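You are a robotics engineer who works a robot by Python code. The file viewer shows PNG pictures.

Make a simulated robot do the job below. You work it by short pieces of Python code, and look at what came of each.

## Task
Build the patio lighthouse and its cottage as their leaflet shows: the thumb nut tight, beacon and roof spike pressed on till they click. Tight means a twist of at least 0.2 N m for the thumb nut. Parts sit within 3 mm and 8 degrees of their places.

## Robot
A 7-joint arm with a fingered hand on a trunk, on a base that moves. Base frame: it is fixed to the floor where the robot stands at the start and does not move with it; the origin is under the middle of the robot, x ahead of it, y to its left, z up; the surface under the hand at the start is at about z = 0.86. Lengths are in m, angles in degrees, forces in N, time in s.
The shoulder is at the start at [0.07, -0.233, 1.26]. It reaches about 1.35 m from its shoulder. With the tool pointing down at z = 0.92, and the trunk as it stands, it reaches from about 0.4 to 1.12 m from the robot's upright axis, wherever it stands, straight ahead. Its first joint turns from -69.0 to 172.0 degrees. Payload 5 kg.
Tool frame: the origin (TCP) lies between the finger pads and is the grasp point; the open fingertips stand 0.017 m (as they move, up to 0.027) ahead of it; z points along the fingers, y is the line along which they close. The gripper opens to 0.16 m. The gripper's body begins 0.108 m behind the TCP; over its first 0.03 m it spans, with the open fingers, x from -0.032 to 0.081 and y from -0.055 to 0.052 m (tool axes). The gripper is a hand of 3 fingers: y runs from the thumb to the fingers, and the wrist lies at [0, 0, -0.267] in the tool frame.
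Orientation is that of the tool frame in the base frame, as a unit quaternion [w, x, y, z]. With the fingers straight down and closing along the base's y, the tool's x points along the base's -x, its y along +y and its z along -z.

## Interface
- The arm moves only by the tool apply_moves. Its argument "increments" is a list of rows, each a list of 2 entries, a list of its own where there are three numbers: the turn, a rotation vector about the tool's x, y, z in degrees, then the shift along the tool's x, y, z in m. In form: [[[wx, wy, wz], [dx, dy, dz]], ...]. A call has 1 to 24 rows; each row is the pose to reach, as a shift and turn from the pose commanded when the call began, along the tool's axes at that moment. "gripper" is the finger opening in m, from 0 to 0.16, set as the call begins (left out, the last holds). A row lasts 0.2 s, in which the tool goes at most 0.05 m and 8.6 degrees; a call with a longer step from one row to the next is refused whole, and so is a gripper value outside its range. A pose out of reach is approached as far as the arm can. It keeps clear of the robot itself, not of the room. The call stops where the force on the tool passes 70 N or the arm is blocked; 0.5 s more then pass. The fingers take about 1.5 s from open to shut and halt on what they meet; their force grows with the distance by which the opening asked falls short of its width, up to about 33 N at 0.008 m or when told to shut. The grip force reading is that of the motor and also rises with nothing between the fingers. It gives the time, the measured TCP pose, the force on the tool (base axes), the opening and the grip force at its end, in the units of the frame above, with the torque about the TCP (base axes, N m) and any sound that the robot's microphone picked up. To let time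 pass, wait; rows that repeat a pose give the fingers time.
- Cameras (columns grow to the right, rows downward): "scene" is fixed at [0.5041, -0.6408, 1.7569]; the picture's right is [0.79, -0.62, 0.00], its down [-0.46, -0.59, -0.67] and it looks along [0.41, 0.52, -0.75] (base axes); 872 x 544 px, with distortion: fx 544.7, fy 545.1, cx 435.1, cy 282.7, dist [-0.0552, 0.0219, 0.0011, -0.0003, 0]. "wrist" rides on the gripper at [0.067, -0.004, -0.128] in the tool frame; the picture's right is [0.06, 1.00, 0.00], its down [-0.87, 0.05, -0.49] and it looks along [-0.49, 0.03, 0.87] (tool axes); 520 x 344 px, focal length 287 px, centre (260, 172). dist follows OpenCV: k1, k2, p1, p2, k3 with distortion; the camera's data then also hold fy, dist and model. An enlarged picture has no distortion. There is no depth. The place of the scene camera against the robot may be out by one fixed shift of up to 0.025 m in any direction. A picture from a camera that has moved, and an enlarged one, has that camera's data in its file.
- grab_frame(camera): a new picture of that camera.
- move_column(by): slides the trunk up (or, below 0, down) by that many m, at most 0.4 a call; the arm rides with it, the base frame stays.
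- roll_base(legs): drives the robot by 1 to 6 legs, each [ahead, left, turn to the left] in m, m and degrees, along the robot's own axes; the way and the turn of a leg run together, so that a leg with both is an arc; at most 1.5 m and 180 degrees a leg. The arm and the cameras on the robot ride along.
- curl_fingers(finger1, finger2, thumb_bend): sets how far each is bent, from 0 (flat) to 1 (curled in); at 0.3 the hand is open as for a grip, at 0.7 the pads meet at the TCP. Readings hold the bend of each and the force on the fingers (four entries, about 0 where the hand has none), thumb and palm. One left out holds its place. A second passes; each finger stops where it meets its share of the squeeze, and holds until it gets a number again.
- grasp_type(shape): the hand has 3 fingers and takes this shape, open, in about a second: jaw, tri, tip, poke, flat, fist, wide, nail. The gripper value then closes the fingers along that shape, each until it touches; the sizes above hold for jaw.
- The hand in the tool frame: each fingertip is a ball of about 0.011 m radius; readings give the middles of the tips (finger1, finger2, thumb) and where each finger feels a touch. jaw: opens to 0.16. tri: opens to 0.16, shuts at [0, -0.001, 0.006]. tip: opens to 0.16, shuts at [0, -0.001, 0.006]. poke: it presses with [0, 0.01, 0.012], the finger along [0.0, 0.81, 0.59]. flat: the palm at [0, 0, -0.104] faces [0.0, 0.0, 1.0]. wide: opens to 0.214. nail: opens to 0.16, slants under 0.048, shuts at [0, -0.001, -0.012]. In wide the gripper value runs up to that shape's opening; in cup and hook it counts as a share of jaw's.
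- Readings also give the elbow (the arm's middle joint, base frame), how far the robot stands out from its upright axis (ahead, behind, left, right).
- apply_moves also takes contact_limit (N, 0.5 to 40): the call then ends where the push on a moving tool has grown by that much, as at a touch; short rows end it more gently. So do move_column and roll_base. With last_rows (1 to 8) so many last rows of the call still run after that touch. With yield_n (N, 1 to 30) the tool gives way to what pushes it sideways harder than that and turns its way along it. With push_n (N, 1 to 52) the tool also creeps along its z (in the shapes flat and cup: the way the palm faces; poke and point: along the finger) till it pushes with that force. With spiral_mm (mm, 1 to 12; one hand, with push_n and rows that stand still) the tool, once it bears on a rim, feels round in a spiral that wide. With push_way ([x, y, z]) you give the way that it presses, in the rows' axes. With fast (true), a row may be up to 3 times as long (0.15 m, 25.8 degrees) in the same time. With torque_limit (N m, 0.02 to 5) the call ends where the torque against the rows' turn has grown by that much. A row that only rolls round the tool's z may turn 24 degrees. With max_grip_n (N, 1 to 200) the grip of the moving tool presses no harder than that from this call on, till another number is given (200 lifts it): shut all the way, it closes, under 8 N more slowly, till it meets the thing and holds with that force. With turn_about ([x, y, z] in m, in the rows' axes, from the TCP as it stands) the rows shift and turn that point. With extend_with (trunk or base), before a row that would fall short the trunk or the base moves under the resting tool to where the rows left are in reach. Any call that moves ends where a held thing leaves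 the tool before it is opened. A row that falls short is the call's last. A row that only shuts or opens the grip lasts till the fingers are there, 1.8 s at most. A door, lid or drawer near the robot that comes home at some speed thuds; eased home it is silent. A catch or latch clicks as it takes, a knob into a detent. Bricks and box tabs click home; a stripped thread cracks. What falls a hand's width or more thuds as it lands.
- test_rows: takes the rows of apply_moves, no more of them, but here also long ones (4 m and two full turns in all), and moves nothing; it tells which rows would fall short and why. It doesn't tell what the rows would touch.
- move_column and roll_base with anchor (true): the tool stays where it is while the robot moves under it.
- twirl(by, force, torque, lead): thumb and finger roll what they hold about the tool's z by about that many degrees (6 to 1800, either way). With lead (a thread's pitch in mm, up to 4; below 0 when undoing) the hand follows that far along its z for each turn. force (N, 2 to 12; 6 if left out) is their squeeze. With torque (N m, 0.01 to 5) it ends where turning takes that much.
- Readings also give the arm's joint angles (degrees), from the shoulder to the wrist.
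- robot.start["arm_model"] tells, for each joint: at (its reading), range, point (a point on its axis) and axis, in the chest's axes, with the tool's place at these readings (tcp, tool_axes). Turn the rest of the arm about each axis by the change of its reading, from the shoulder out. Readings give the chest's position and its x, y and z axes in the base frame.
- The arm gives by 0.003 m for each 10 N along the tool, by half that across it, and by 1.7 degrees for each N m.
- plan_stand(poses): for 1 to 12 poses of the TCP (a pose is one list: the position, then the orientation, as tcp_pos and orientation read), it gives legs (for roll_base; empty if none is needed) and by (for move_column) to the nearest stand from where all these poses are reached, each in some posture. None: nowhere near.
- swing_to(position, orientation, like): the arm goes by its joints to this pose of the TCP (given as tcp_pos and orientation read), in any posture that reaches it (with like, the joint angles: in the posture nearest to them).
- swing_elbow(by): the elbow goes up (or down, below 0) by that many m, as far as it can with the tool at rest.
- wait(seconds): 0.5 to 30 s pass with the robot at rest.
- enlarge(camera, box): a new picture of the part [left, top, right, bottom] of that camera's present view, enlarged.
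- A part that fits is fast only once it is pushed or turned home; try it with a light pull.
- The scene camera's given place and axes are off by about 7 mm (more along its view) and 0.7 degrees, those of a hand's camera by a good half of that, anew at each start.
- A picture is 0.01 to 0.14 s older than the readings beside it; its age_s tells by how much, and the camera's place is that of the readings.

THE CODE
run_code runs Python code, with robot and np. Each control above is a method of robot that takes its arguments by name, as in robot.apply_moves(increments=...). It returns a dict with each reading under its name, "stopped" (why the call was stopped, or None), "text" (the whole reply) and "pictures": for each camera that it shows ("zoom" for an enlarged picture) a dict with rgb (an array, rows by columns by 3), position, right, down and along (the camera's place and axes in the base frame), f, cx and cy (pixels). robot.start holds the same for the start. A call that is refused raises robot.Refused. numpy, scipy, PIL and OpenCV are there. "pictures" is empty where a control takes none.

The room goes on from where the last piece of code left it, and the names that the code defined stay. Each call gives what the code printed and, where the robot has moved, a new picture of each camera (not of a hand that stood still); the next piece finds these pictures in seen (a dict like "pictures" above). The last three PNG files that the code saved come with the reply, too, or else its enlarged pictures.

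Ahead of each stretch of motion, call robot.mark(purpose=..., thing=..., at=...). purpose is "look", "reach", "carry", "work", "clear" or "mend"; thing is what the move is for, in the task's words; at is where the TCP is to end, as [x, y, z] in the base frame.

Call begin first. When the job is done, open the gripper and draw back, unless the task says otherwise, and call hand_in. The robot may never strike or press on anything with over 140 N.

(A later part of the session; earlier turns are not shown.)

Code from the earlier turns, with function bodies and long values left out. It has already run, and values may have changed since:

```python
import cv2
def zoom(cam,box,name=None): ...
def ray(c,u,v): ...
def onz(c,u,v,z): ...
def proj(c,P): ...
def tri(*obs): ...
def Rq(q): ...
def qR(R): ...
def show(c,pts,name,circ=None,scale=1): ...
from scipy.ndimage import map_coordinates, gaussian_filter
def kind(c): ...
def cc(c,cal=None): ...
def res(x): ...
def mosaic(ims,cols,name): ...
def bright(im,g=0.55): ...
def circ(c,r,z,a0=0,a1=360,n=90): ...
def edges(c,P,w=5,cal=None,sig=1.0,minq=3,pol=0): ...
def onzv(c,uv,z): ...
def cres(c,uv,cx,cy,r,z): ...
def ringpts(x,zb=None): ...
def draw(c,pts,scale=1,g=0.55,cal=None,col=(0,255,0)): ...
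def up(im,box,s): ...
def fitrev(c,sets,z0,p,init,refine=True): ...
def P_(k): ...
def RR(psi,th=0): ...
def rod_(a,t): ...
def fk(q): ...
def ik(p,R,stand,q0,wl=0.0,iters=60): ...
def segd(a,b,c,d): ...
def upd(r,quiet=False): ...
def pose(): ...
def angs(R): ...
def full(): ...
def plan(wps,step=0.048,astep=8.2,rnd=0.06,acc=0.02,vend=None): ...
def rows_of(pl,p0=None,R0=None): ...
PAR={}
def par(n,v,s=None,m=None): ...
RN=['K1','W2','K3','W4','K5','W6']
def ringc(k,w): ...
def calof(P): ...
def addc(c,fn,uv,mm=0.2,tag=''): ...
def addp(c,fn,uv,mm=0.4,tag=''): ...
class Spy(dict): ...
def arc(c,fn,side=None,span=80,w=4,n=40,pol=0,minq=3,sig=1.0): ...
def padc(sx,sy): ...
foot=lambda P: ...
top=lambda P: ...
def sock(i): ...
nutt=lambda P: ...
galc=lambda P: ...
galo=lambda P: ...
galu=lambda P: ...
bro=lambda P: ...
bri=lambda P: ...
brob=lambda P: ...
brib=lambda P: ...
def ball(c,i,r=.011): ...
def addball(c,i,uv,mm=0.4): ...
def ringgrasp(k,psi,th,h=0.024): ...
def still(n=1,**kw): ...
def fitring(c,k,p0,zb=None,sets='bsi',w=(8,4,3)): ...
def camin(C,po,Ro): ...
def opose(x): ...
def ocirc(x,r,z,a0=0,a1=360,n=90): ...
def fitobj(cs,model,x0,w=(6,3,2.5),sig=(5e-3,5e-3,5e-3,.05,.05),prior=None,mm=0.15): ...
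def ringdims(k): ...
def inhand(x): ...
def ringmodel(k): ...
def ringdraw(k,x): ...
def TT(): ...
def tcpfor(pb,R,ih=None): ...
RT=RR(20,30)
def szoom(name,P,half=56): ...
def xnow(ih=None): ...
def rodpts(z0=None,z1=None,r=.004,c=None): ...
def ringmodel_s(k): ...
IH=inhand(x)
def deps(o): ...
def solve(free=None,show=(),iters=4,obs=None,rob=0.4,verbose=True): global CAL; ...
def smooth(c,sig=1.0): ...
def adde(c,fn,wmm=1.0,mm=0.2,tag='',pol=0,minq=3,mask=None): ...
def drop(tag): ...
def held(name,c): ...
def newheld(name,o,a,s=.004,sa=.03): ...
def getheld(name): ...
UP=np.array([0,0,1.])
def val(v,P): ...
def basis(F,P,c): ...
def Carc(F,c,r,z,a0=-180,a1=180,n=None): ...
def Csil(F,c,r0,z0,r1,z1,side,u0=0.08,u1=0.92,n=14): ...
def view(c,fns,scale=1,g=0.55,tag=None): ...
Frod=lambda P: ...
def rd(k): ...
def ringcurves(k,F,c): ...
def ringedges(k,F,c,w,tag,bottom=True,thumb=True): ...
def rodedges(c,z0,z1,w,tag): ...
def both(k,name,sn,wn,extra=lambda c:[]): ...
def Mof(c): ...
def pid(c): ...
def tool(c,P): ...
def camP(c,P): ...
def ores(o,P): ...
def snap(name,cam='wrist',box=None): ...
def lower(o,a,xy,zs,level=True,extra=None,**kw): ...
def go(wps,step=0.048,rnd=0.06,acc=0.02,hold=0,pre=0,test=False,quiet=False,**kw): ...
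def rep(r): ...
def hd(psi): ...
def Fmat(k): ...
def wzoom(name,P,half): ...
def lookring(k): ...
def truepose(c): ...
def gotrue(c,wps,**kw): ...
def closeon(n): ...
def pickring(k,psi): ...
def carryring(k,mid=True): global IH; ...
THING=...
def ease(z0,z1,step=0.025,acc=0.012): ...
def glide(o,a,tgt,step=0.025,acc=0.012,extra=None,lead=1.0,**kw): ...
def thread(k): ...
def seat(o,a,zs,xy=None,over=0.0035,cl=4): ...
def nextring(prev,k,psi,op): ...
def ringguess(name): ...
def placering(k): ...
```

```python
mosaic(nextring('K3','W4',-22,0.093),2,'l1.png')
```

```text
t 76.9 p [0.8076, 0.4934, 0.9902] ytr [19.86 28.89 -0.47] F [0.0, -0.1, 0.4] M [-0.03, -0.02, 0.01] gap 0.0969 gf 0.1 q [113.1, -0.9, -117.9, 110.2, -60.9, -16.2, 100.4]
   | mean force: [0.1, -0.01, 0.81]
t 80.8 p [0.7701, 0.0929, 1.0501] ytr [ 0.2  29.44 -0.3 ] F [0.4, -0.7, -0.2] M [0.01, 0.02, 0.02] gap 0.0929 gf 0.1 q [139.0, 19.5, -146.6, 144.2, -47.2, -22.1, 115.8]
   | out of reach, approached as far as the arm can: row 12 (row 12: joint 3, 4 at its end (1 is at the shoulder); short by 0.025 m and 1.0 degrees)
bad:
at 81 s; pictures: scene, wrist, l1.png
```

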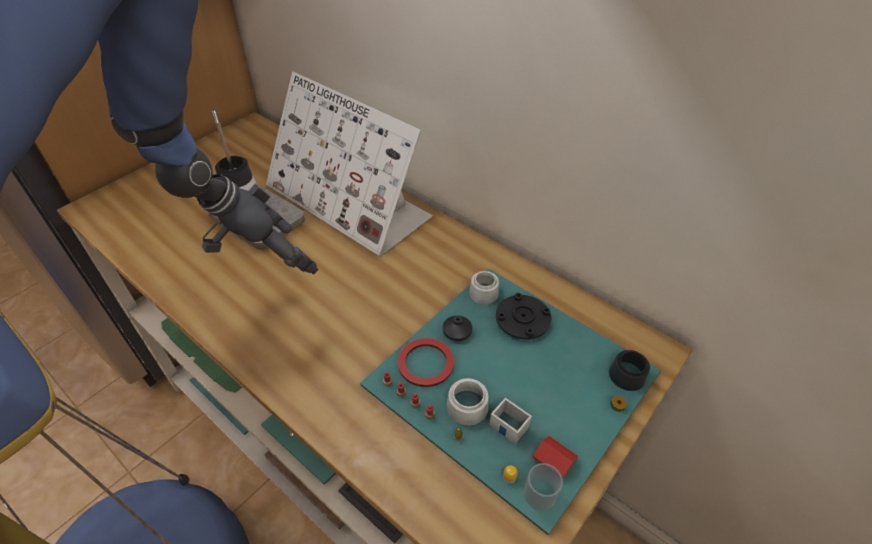

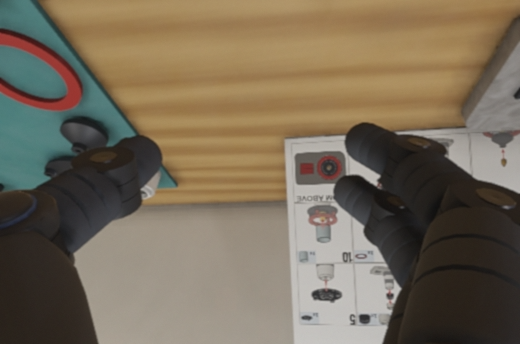

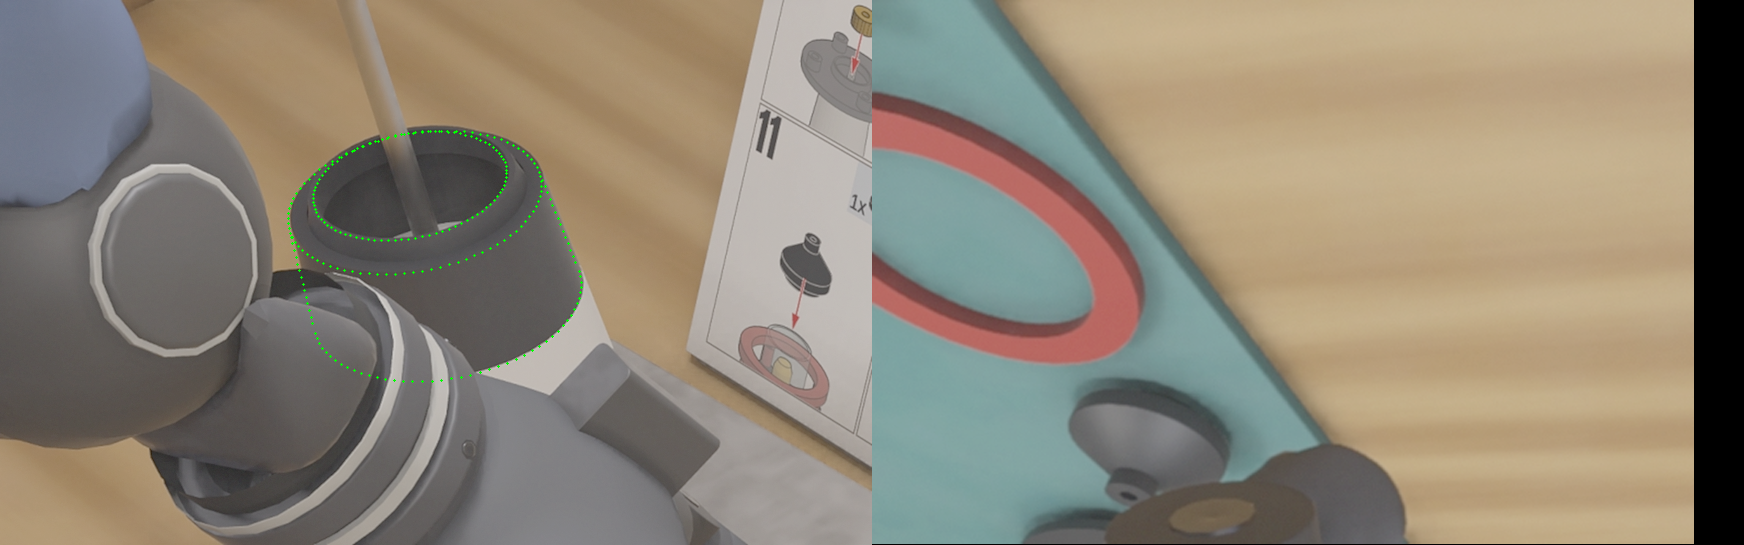

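```python
def go(wps,step=0.048,rnd=0.06,acc=0.02,hold=0,pre=0,test=False,quiet=False,**kw):
    pl=plan(wps,step=step,rnd=rnd,acc=acc); pl=[pose()]*pre+pl+[pl[-1]]*hold
    if len(pl)>24: raise ValueError('rows %d'%len(pl))
    t=robot.test_rows(increments=rows_of(pl))['text']
    if test: print(len(pl),t); return
    if not t.startswith('every row is in reach'): raise ValueError(t)
    return upd(robot.apply_moves(increments=rows_of(pl),**kw),quiet)
drop('mW4')
g,Rg=ringgrasp('W4',-22,30)
robot.mark(purpose='reach',thing=THING['W4'],at=list(g))
go([([0.86,-0.06,1.03],None),(g+[0,0,0.06],Rg)],rnd=0.12,step=0.04)
mosaic([lookring('W4')],1,'l1.png')
```

```text
t 84.5 p [0.8782, -0.2819, 0.9604] ytr [-21.79  29.8    0.28] F [0.0, -0.4, -0.2] M [0.0, -0.04, 0.0] gap 0.0929 gf 0.0 q [116.9, 79.9, -126.7, 126.1, -72.1, -31.7, 75.1]
bad: 
q16_0=-0.0000(0.2) q16_1=-0.0008(0.1) q16_2=0.0001(0.3) q16_3=-0.0003(1.1) q16_4=0.0000(1.2) q16_5=-0.0000(1.2)
at 85 s; pictures: scene, wrist, l1.png
```

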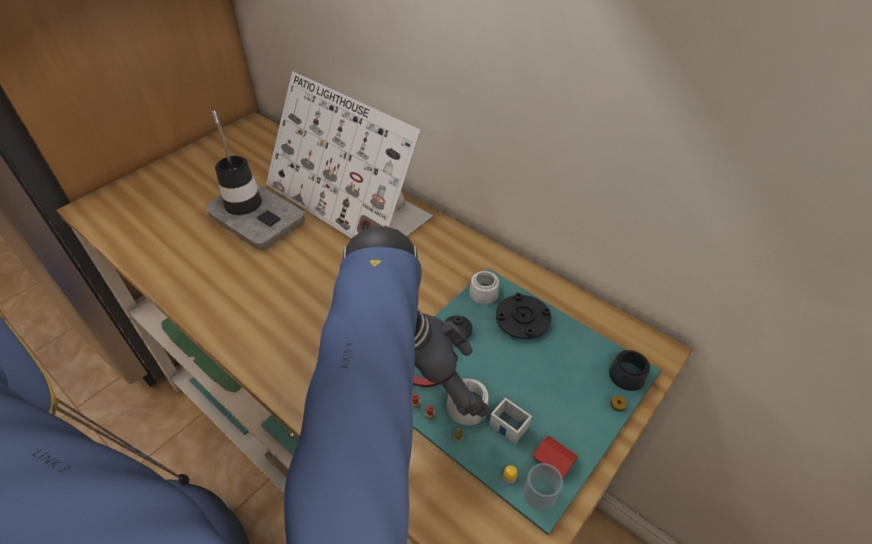

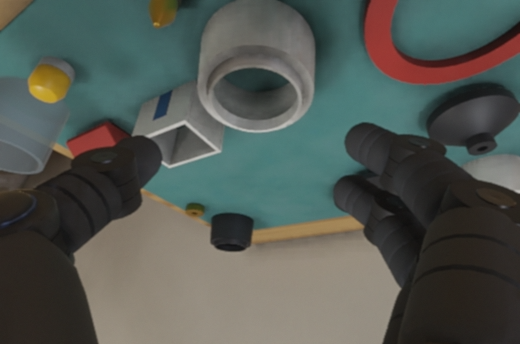

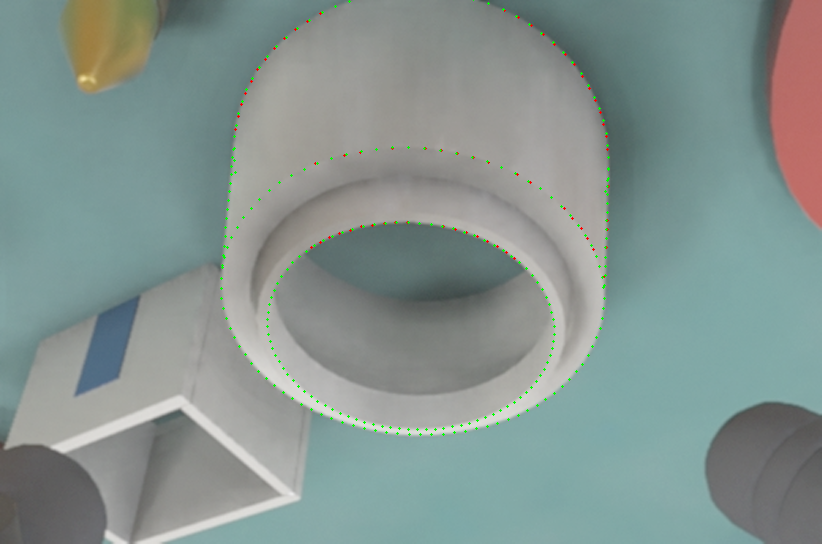

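```python
snap('beaconw',box=[0,45,110,118]); snap('glassw',box=[0,65,170,180]); snap('wallsw',box=[110,75,250,170]); snap('roofw2',box=[410,75,520,160]); snap('railw2',box=[355,0,520,100]); snap('spikew',box=[125,0,205,53])
if pickring('W4',-22): mosaic(carryring('W4'),2,'l1.png')
```

```text
t 87.4 p [0.8759, -0.2825, 0.898] ytr [-21.94  29.86  -0.12] F [-0.2, 0.7, 0.1] M [-0.01, 0.01, 0.03] gap 0.0929 gf 0.1 q [106.2, 79.9, -124.0, 123.9, -63.9, -36.6, 71.1]
t 89.3 p [0.8757, -0.2827, 0.8979] ytr [-21.94  29.86  -0.12] F [1.0, -0.2, -0.4] M [0.0, -0.01, -0.01] gap 0.0642 gf 15.1 q [106.2, 80.0, -124.0, 123.9, -63.9, -36.6, 71.1]
   | mean force: [-0.08, -0.04, -0.04]
   | touch: [[0.0126, 0.0347, 0.0081], [-0.0118, 0.0346, 0.0056], [-0.0003, -0.0351, 0.0057]]
t 94.4 p [0.8061, 0.4955, 1.1949] ytr [20.07 29.93 -0.12] F [0.0, 0.3, 0.2] M [-0.01, 0.02, 0.0] gap 0.0641 gf 14.5 q [126.6, 3.4, -107.4, 110.5, -67.4, -0.8, 98.2]
   | touch: [[0.0125, 0.0349, 0.0082], [-0.0124, 0.035, 0.0051], [0.0, -0.0339, 0.0052]]
bad: 
hW4x=0.0112(0.2) hW4y=-0.0002(0.1) hW4z=0.0279(0.3) hW4a=-0.4947(2.6) hW4b=0.0071(4.0)
(array([0.8094, 0.4967, 1.1655]), array([-0.0065,  0.0028,  1.    ])) [0.811  0.4928]
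at 94 s; pictures: scene, wrist, l1.png
```

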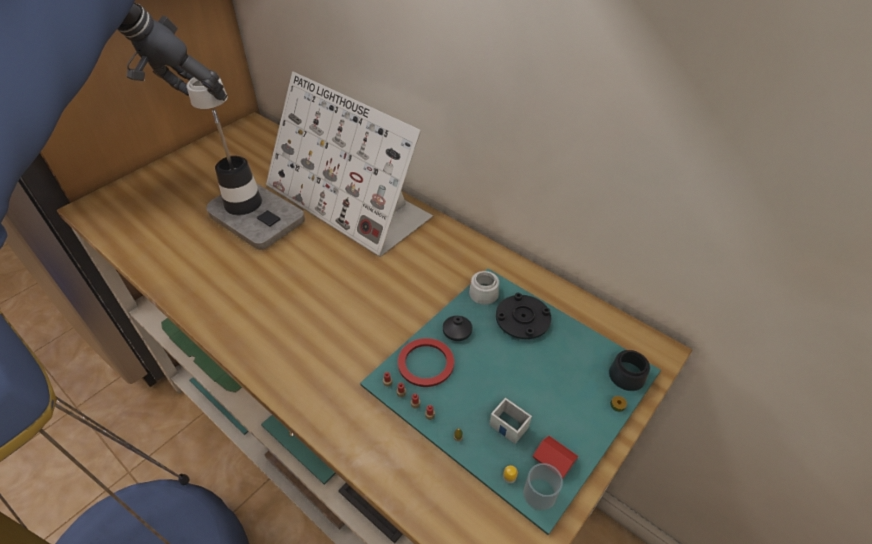

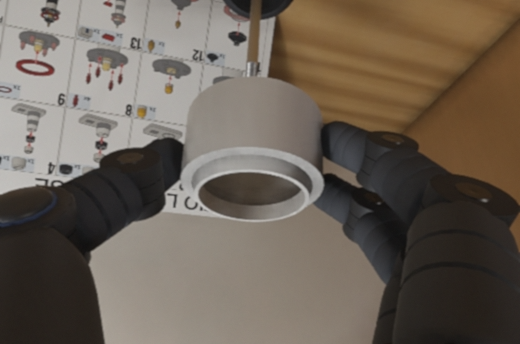

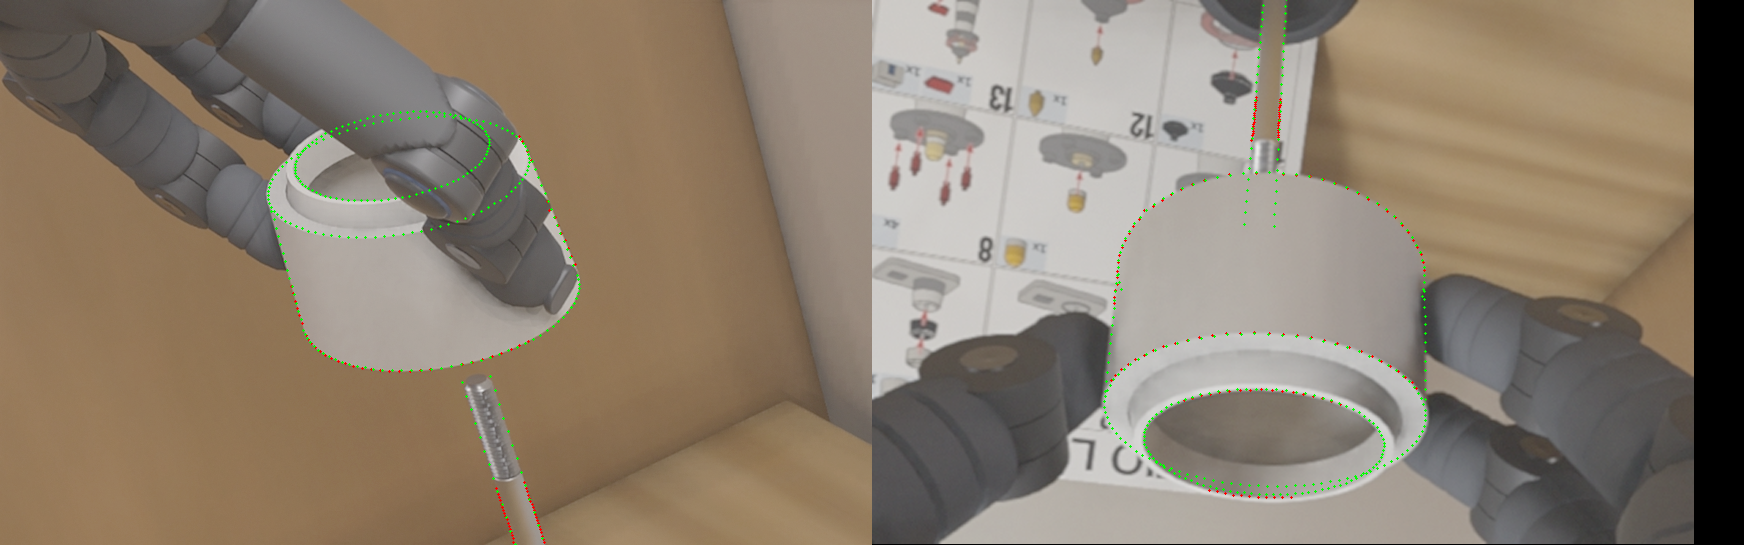

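```python
placering('W4')
```

```text
t 97.2 p [0.8084, 0.4889, 1.0402] ytr [20.03 29.77 -0.04] F [0.0, -0.7, -0.6] M [0.03, 0.03, -0.03] gap 0.0639 gf 15.6 q [116.6, 0.5, -115.1, 111.8, -63.2, -13.6, 100.8]
   | touch: [[0.0127, 0.0349, 0.0078], [-0.0135, 0.0349, 0.0044], [-0.0002, -0.0342, 0.0047]]
bad: 
hW4x=0.0112(0.1) hW4y=-0.0002(0.1) hW4z=0.0278(0.2) hW4a=-0.4937(1.9) hW4b=0.0063(2.8)
[0.8125 0.4903 1.0112] [-0.0052  0.0017  1.    ] [0.811  0.4928] 0.997407253123705
t 99.5 p [0.8073, 0.4915, 1.028] ytr [20.06 29.79 -0.14] F [0.3, -1.0, 0.4] M [0.0, 0.01, -0.01] gap 0.0639 gf 14.8 q [115.7, -0.1, -115.7, 111.4, -62.8, -14.4, 101.0]
   | touch: [[0.0133, 0.0355, 0.007], [-0.0125, 0.0356, 0.0051], [0.0002, -0.0356, 0.0045]]
   | stopped in row 8: the force on the tool changed by as much as was asked; the commanded pose now lies on the row's line, as far along as the tool got
bottom above its seat: 1.5 mm
at 100 s; pictures: scene, wrist, l1.png
```

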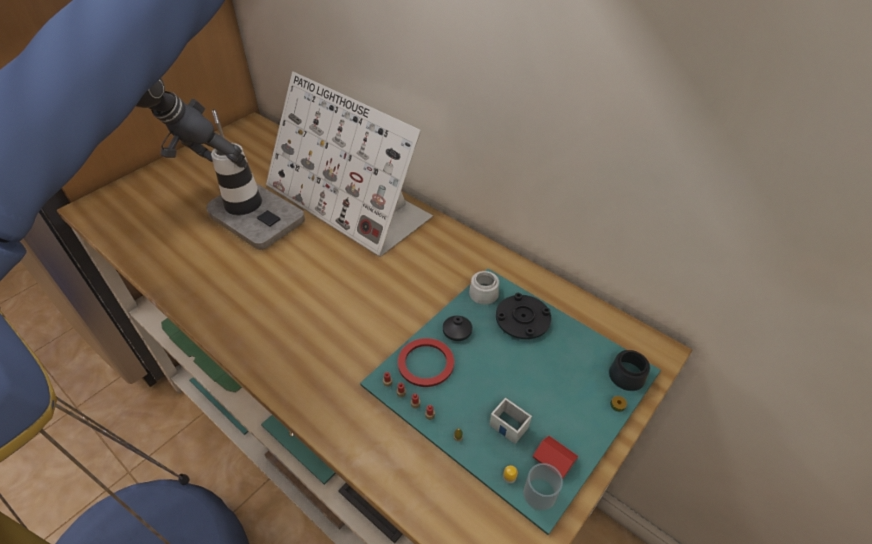

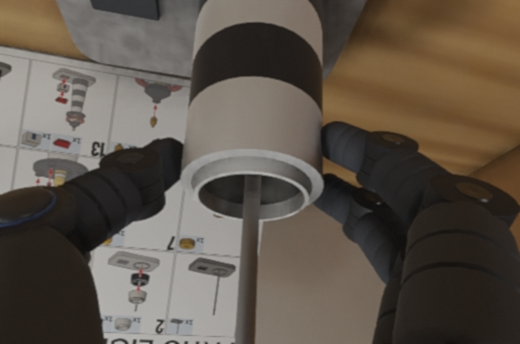

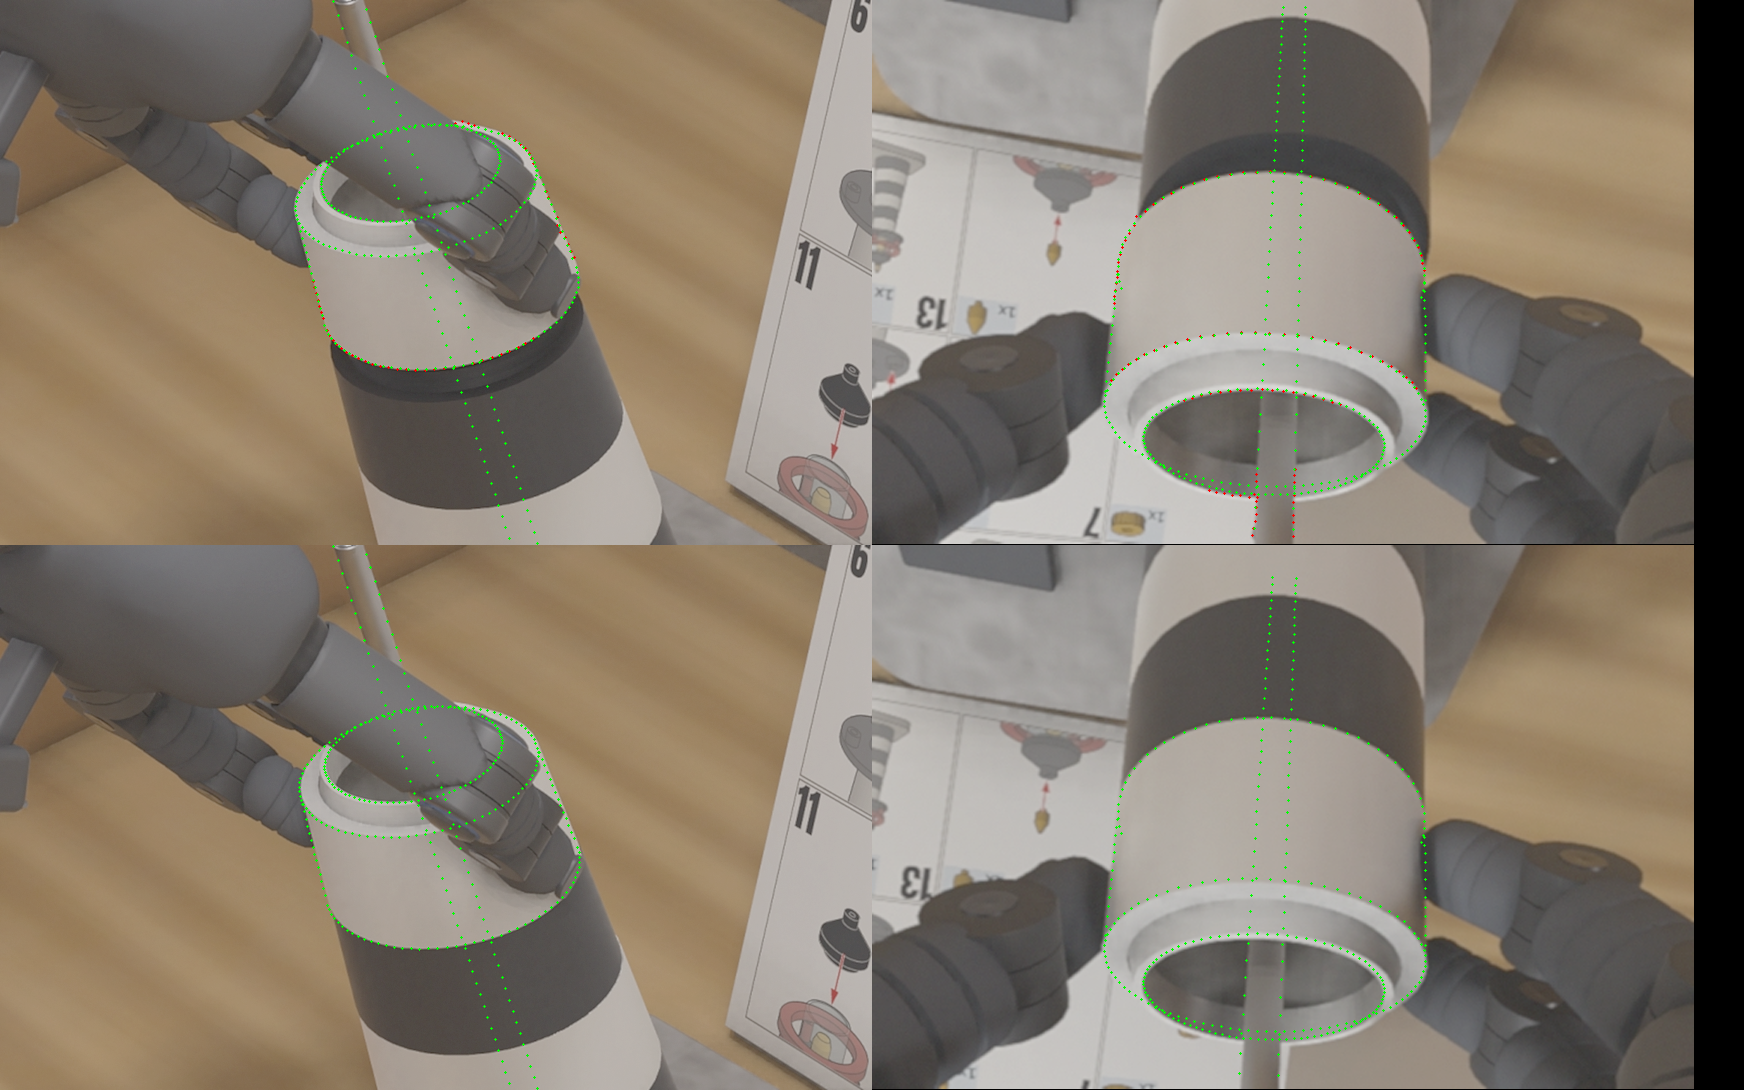

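```python
def nextring(prev,k,psi,op,via=None):
    p,R=pose(); g,Rg=ringgrasp(k,psi,30)
    wps=[(p-0.085*hd(20)+[0,0,0.05],R,0.04),(g+[-.05,.12,.11] if via is None else via,None),(g+[0,0,0.06],Rg)]
    go(wps,acc=.03,rnd=.06,step=.0497,test=True)
    robot.mark(purpose='clear',thing=THING[prev],at=list(wps[0][0]))
    still(1,gripper=op+0.006)
    robot.mark(purpose='reach',thing=THING[k],at=list(g))
    go(wps,acc=.03,rnd=.06,step=.0497,gripper=op)
    im=lookring(k); i=RN.index(prev); s=szoom(prev+'fs',[*TT(),PAR['zb']+i*PAR['H']+.01])
    Fp=lambda P:(np.array([P['Tx'],P['Ty'],P['zb']+i*P['H']]),UP)
    return [view(s,ringcurves(prev,Fp,s)),im]
mosaic(nextring('W4','K5',0,0.087),2,'l1.png')
```

```text
24 every row is in reach
fingertips at the last pose, as now bent (base frame): [[1.147, -0.386, 0.944], [1.173, -0.385, 0.958], [1.159, -0.472, 0.953]]
t 100.7 p [0.8071, 0.4915, 1.0278] ytr [20.03 29.77 -0.04] F [-0.1, -0.1, -0.1] M [0.02, 0.03, 0.03] gap 0.0911 gf 0.0 q [115.7, -0.1, -115.8, 111.5, -62.8, -14.5, 101.0]
   | mean force: [0.13, 0.12, 0.43]
t 106.0 p [1.1561, -0.4249, 0.954] ytr [ 0.06 29.55 -0.22] F [-0.8, 0.3, -0.1] M [-0.03, -0.02, 0.02] gap 0.086 gf 0.1 q [107.0, 69.7, -122.5, 78.9, -47.0, -1.8, 21.3]
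bad: 
q20_0=0.0006(0.2) q20_1=-0.0007(0.1) q20_2=0.0006(0.3) q20_3=-0.0001(1.2) q20_4=-0.0002(1.2) q20_5=-0.0000(1.2)
at 106 s; pictures: scene, wrist, l1.png
```

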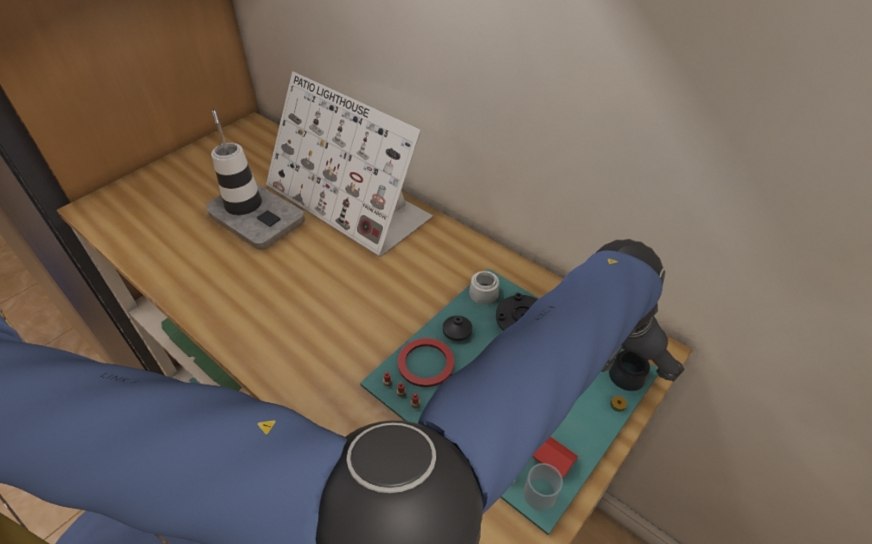

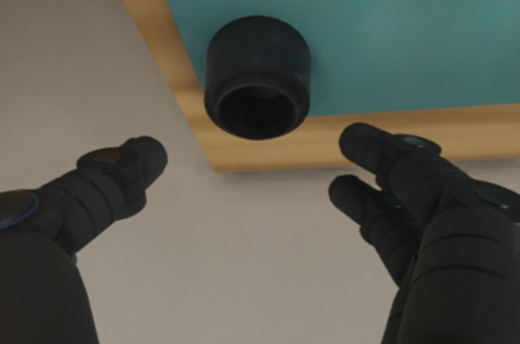

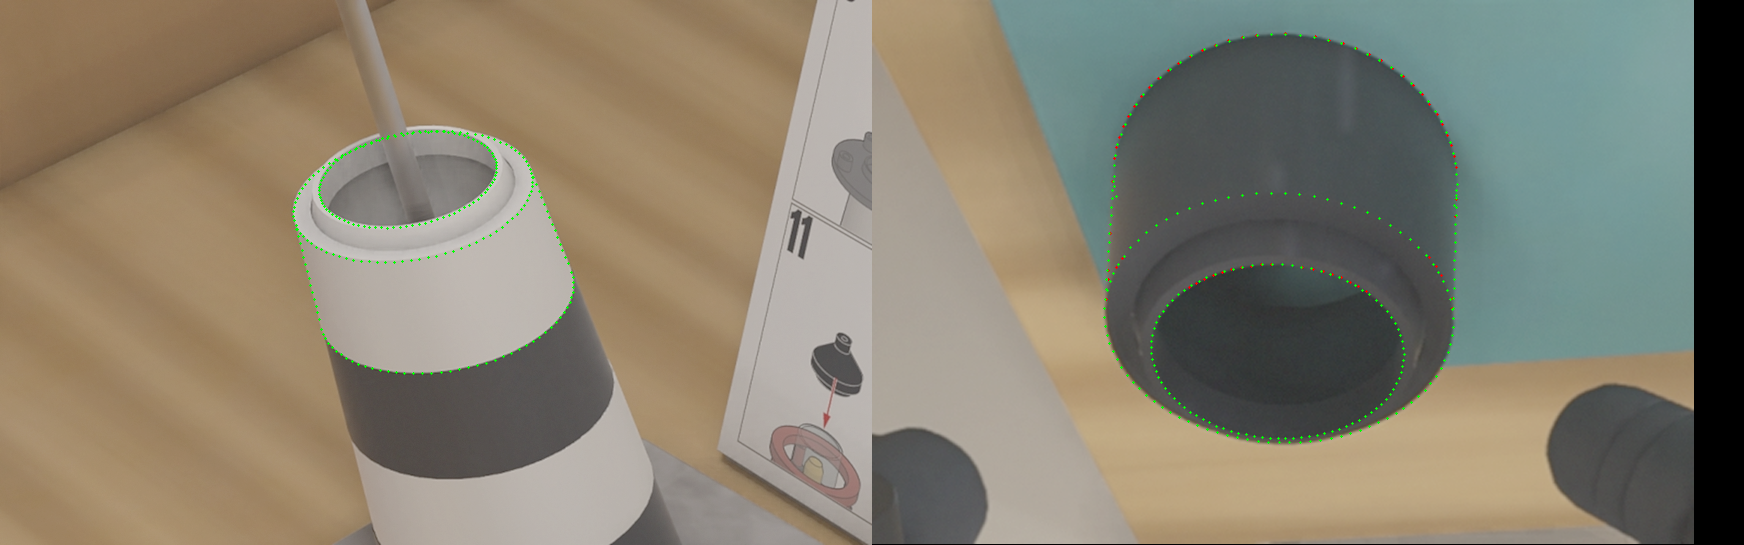

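```python
def ringguess(name): newheld(name,[0.0112,-0.001,0.0278],[-0.494,0.005])
def carryring(k,lift=0.075):
    global IH
    IH=getheld('h'+k); p,R=pose(); top_=tcpfor([*TT(),PAR['rodz']+0.025],RT)
    robot.mark(purpose='carry',thing=THING[k],at=list(tcpfor([*TT(),PAR['zb']+RN.index(k)*PAR['H']],RT)))
    wps=[(p+[0,0,lift],R),(top_+[0.05,-0.2,0.0],None),(top_,RT)]
    go(wps,step=0.0497,acc=0.03,rnd=0.1)
    c=snap(k+'t',box=[130,0,390,240]); s=szoom(k+'ts',xnow()[:3]+[0,0,.01])
    for w in (2.5,1.0,0.7):
        drop('h'+k)
        for cc_ in (c,s): ringedges(k,held('h'+k,cc_),cc_,w,'h'+k+'t'+kind(cc_)[0]); rodedges(cc_,0.207,0.225,w,'h'+k+'trod')
        solve(free=['h'+k,pid(c)],show=['h'+k] if w<1 else (),verbose=w<1)
    print(held('h'+k,c)(PAR),TT())
    return both(k,'h'+k,k+'ts',k+'t')
if pickring('K5',0): mosaic(carryring('K5',0.05),2,'l1.png')
```

```text
t 109.0 p [1.1603, -0.4269, 0.8978] ytr [-0.   29.91  0.  ] F [0.8, -0.3, -0.2] M [-0.01, -0.01, 0.02] gap 0.086 gf 0.1 q [101.1, 68.8, -121.8, 77.3, -41.7, -2.6, 21.2]
t 110.8 p [1.1603, -0.427, 0.8975] ytr [-0.   29.91  0.  ] F [0.1, -0.1, -0.4] M [0.0, 0.0, -0.03] gap 0.059 gf 15.5 q [101.0, 68.8, -121.8, 77.3, -41.7, -2.6, 21.2]
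   | mean force: [-0.09, -0.22, -0.04]
   | touch: [[0.013, 0.0327, 0.0083], [-0.0117, 0.0312, 0.005], [-0.0008, -0.031, 0.0048]]
t 116.6 p [0.808, 0.494, 1.1958] ytr [19.86 30.1   0.21] F [-0.2, 0.5, -1.1] M [-0.02, 0.0, -0.01] gap 0.058 gf 15.0 q [123.8, 4.1, -104.4, 110.1, -71.4, -2.4, 97.3]
   | touch: [[0.0123, 0.0326, 0.0075], [-0.0117, 0.0325, 0.0053], [0.0, -0.0323, 0.005]]
bad: hK5tw4:0.48 hK5ts0:0.40
hK5x=0.0114(0.2) hK5y=0.0004(0.1) hK5z=0.0275(0.2) hK5a=-0.4847(2.6) hK5b=0.0067(4.0)
(array([0.8105, 0.4957, 1.1654]), array([-0.0211,  0.0025,  0.9998])) [0.811  0.4928]
at 117 s; pictures: scene, wrist, l1.png
```

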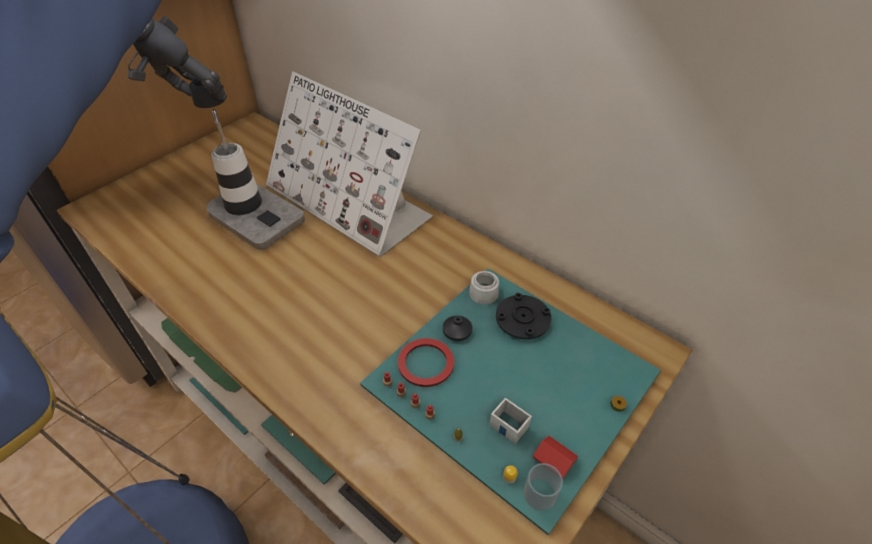

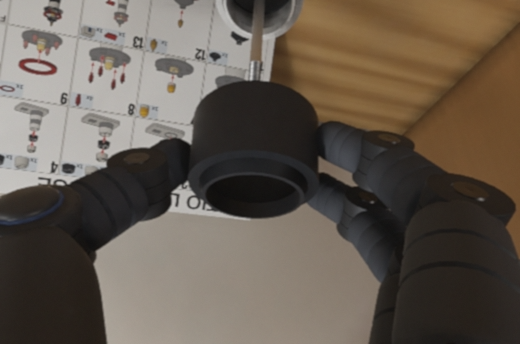

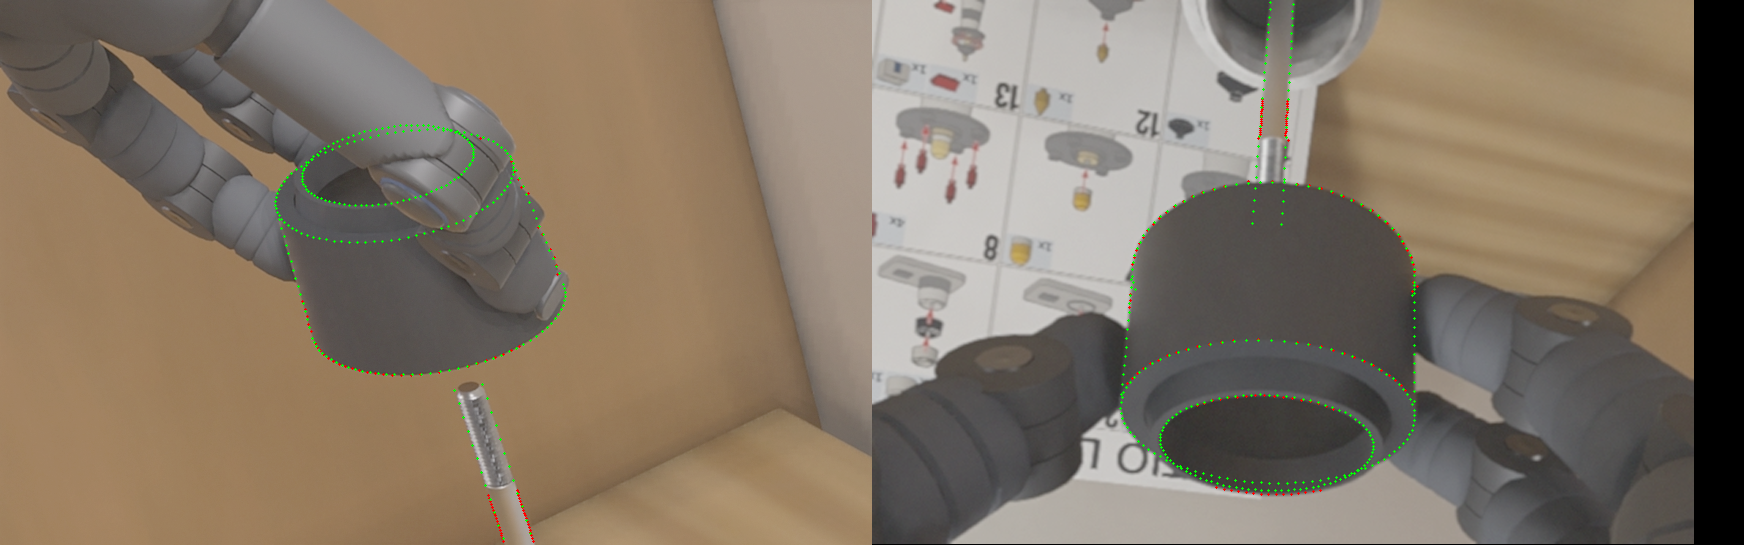

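```python
def ringedges(k,F,c,w,tag,bottom=True,thumb=True):
    rb,rs,ri,ro,H,HL=rd(k)
    if kind(c)=='wrist':
        L=[Carc(F,c,rs,H,-60,60),Carc(F,c,ri,HL,-35,35),Carc(F,c,ro,HL,150,210),Csil(F,c,rb,0,rs,H,1,.03,.2,5),Csil(F,c,rb,0,rs,H,-1,.03,.2,5),Carc(F,c,rb,0,-80,80)]
    else:
        L=[Csil(F,c,rb,0,rs,H,-1,.05,.4,8),Csil(F,c,rb,0,rs,H,-1,.8,.98,5),Carc(F,c,rs,H,-95,-20),Carc(F,c,rb,0,-88,35)]
    for i,f in enumerate(L): adde(c,f,w,tag=tag+str(i))
placering('K5')
```

```text
t 118.5 p [0.8082, 0.4905, 1.0778] ytr [19.8  29.07 -0.22] F [0.0, -0.7, 0.0] M [0.01, -0.02, 0.02] gap 0.058 gf 15.1 q [116.2, 2.5, -109.9, 111.2, -68.0, -11.3, 99.3]
   | touch: [[0.0131, 0.0332, 0.0076], [-0.0116, 0.0323, 0.0053], [0.0007, -0.031, 0.0041]]
bad: hK5tw4:0.39 hK5ts0:0.40 hK5lw3:0.39
hK5x=0.0116(0.1) hK5y=0.0002(0.1) hK5z=0.0272(0.2) hK5a=-0.4851(1.9) hK5b=0.0087(2.8)
[0.8107 0.4923 1.0482] [-0.0042  0.0022  1.    ] [0.811  0.4928] 1.0352789047866104
t 120.8 p [0.809, 0.4914, 1.0653] ytr [19.76 28.89 -0.5 ] F [0.3, 0.2, 0.6] M [-0.04, 0.0, 0.03] gap 0.0579 gf 15.0 q [115.0, 2.5, -110.2, 111.0, -67.5, -12.1, 99.1]
   | touch: [[0.0132, 0.0335, 0.0086], [-0.0117, 0.0321, 0.0053], [0.0003, -0.0305, 0.0048]]
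   | stopped in row 8: the force on the tool changed by as much as was asked; the commanded pose now lies on the row's line, as far along as the tool got
bottom above its seat: 0.4 mm
at 121 s; pictures: scene, wrist, l1.png
```

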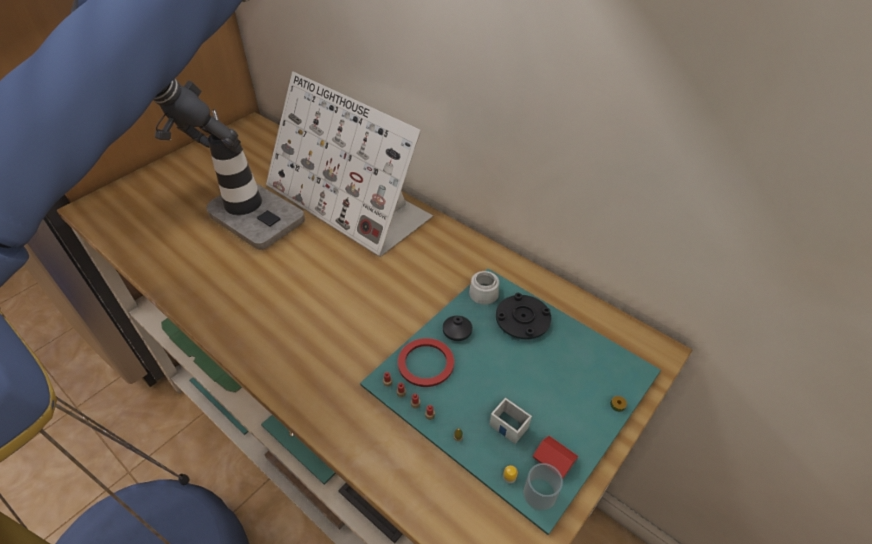

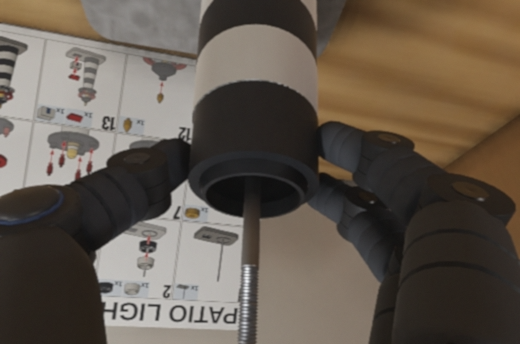

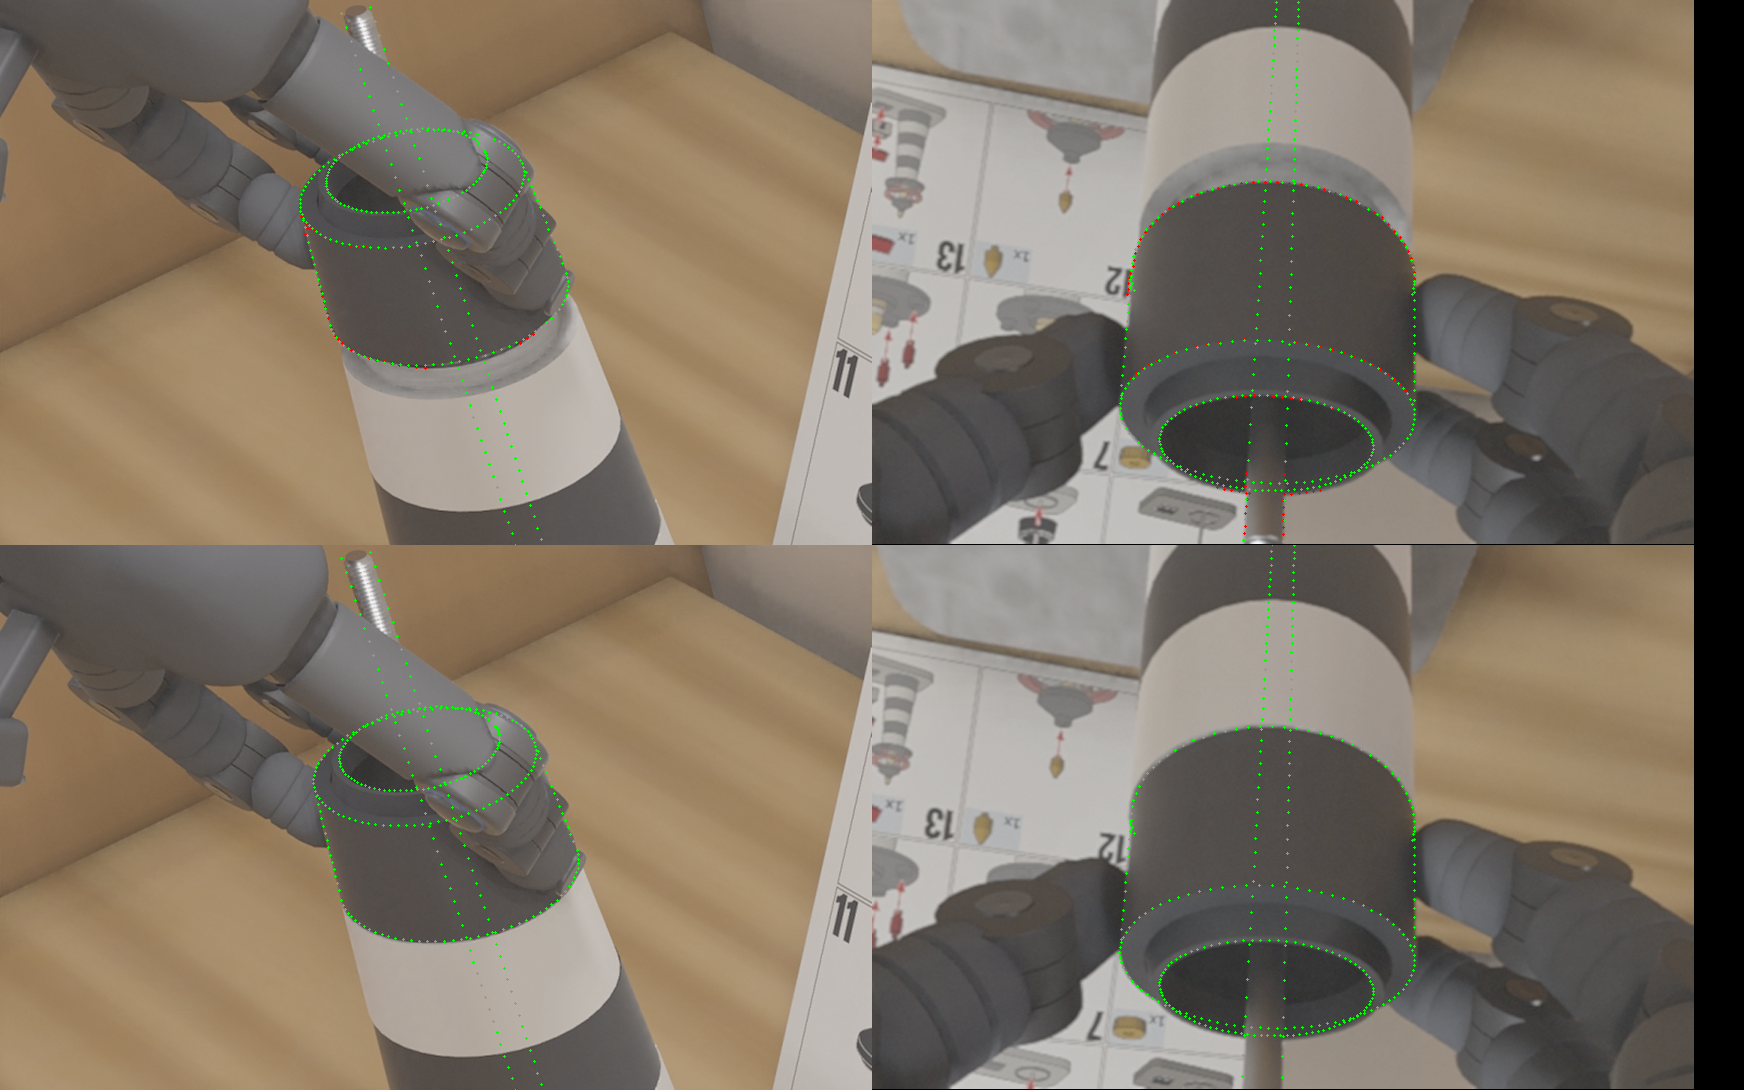

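```python
th=snap('thread',box=[190,255,310,344])
ims=nextring('K5','W6',60,0.081,via=np.array([0.98,0.0,1.03]))
C=camP(th,PAR); z=np.arange(PAR['rodz']-0.027,PAR['rodz']-0.012,0.00002); d=C['position'][:2]-TT(); d/=np.linalg.norm(d)
uv=proj(C,np.c_[np.tile(TT()+0.0038*d,(len(z),1)),z]); ok=uv[:,1]<342
g=map_coordinates(th['rgb'].mean(2),[uv[ok,1],uv[ok,0]],order=1); g=g-gaussian_filter(g,60)
ps=np.arange(0.0008,0.0025,0.00001); A=[abs((g*np.exp(2j*np.pi*z[ok]/p)).sum()) for p in ps]; print('pitch',ps[np.argmax(A)],ok.sum())
mosaic(ims+[cv2.resize(th['rgb'],None,fx=1.58,fy=1.58)],2,'l1.png')
```

```text
18 every row is in reach
fingertips at the last pose, as now bent (base frame): [[1.05, -0.09, 0.945], [1.064, -0.068, 0.96], [1.125, -0.119, 0.954]]
t 122.0 p [0.8094, 0.4912, 1.0652] ytr [19.81 28.93 -0.71] F [0.2, 0.7, -0.1] M [-0.01, 0.02, -0.02] gap 0.0856 gf 0.1 q [115.0, 2.6, -110.2, 111.0, -67.4, -12.2, 99.0]
   | mean force: [0.26, -0.13, 0.51]
t 126.7 p [1.0896, -0.101, 0.9606] ytr [60.16 30.17 -0.07] F [-0.3, 0.3, 1.5] M [0.02, -0.01, 0.04] gap 0.0805 gf 0.1 q [107.6, 60.8, -123.7, 92.3, -41.8, 15.8, -12.8]
bad: 
q24_0=-0.0005(0.1) q24_1=-0.0003(0.2) q24_2=-0.0004(0.3) q24_3=-0.0001(1.2) q24_4=0.0001(1.1) q24_5=0.0000(1.2)
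pitch 0.0012500000000000011 750
at 127 s; pictures: scene, wrist, l1.png
```

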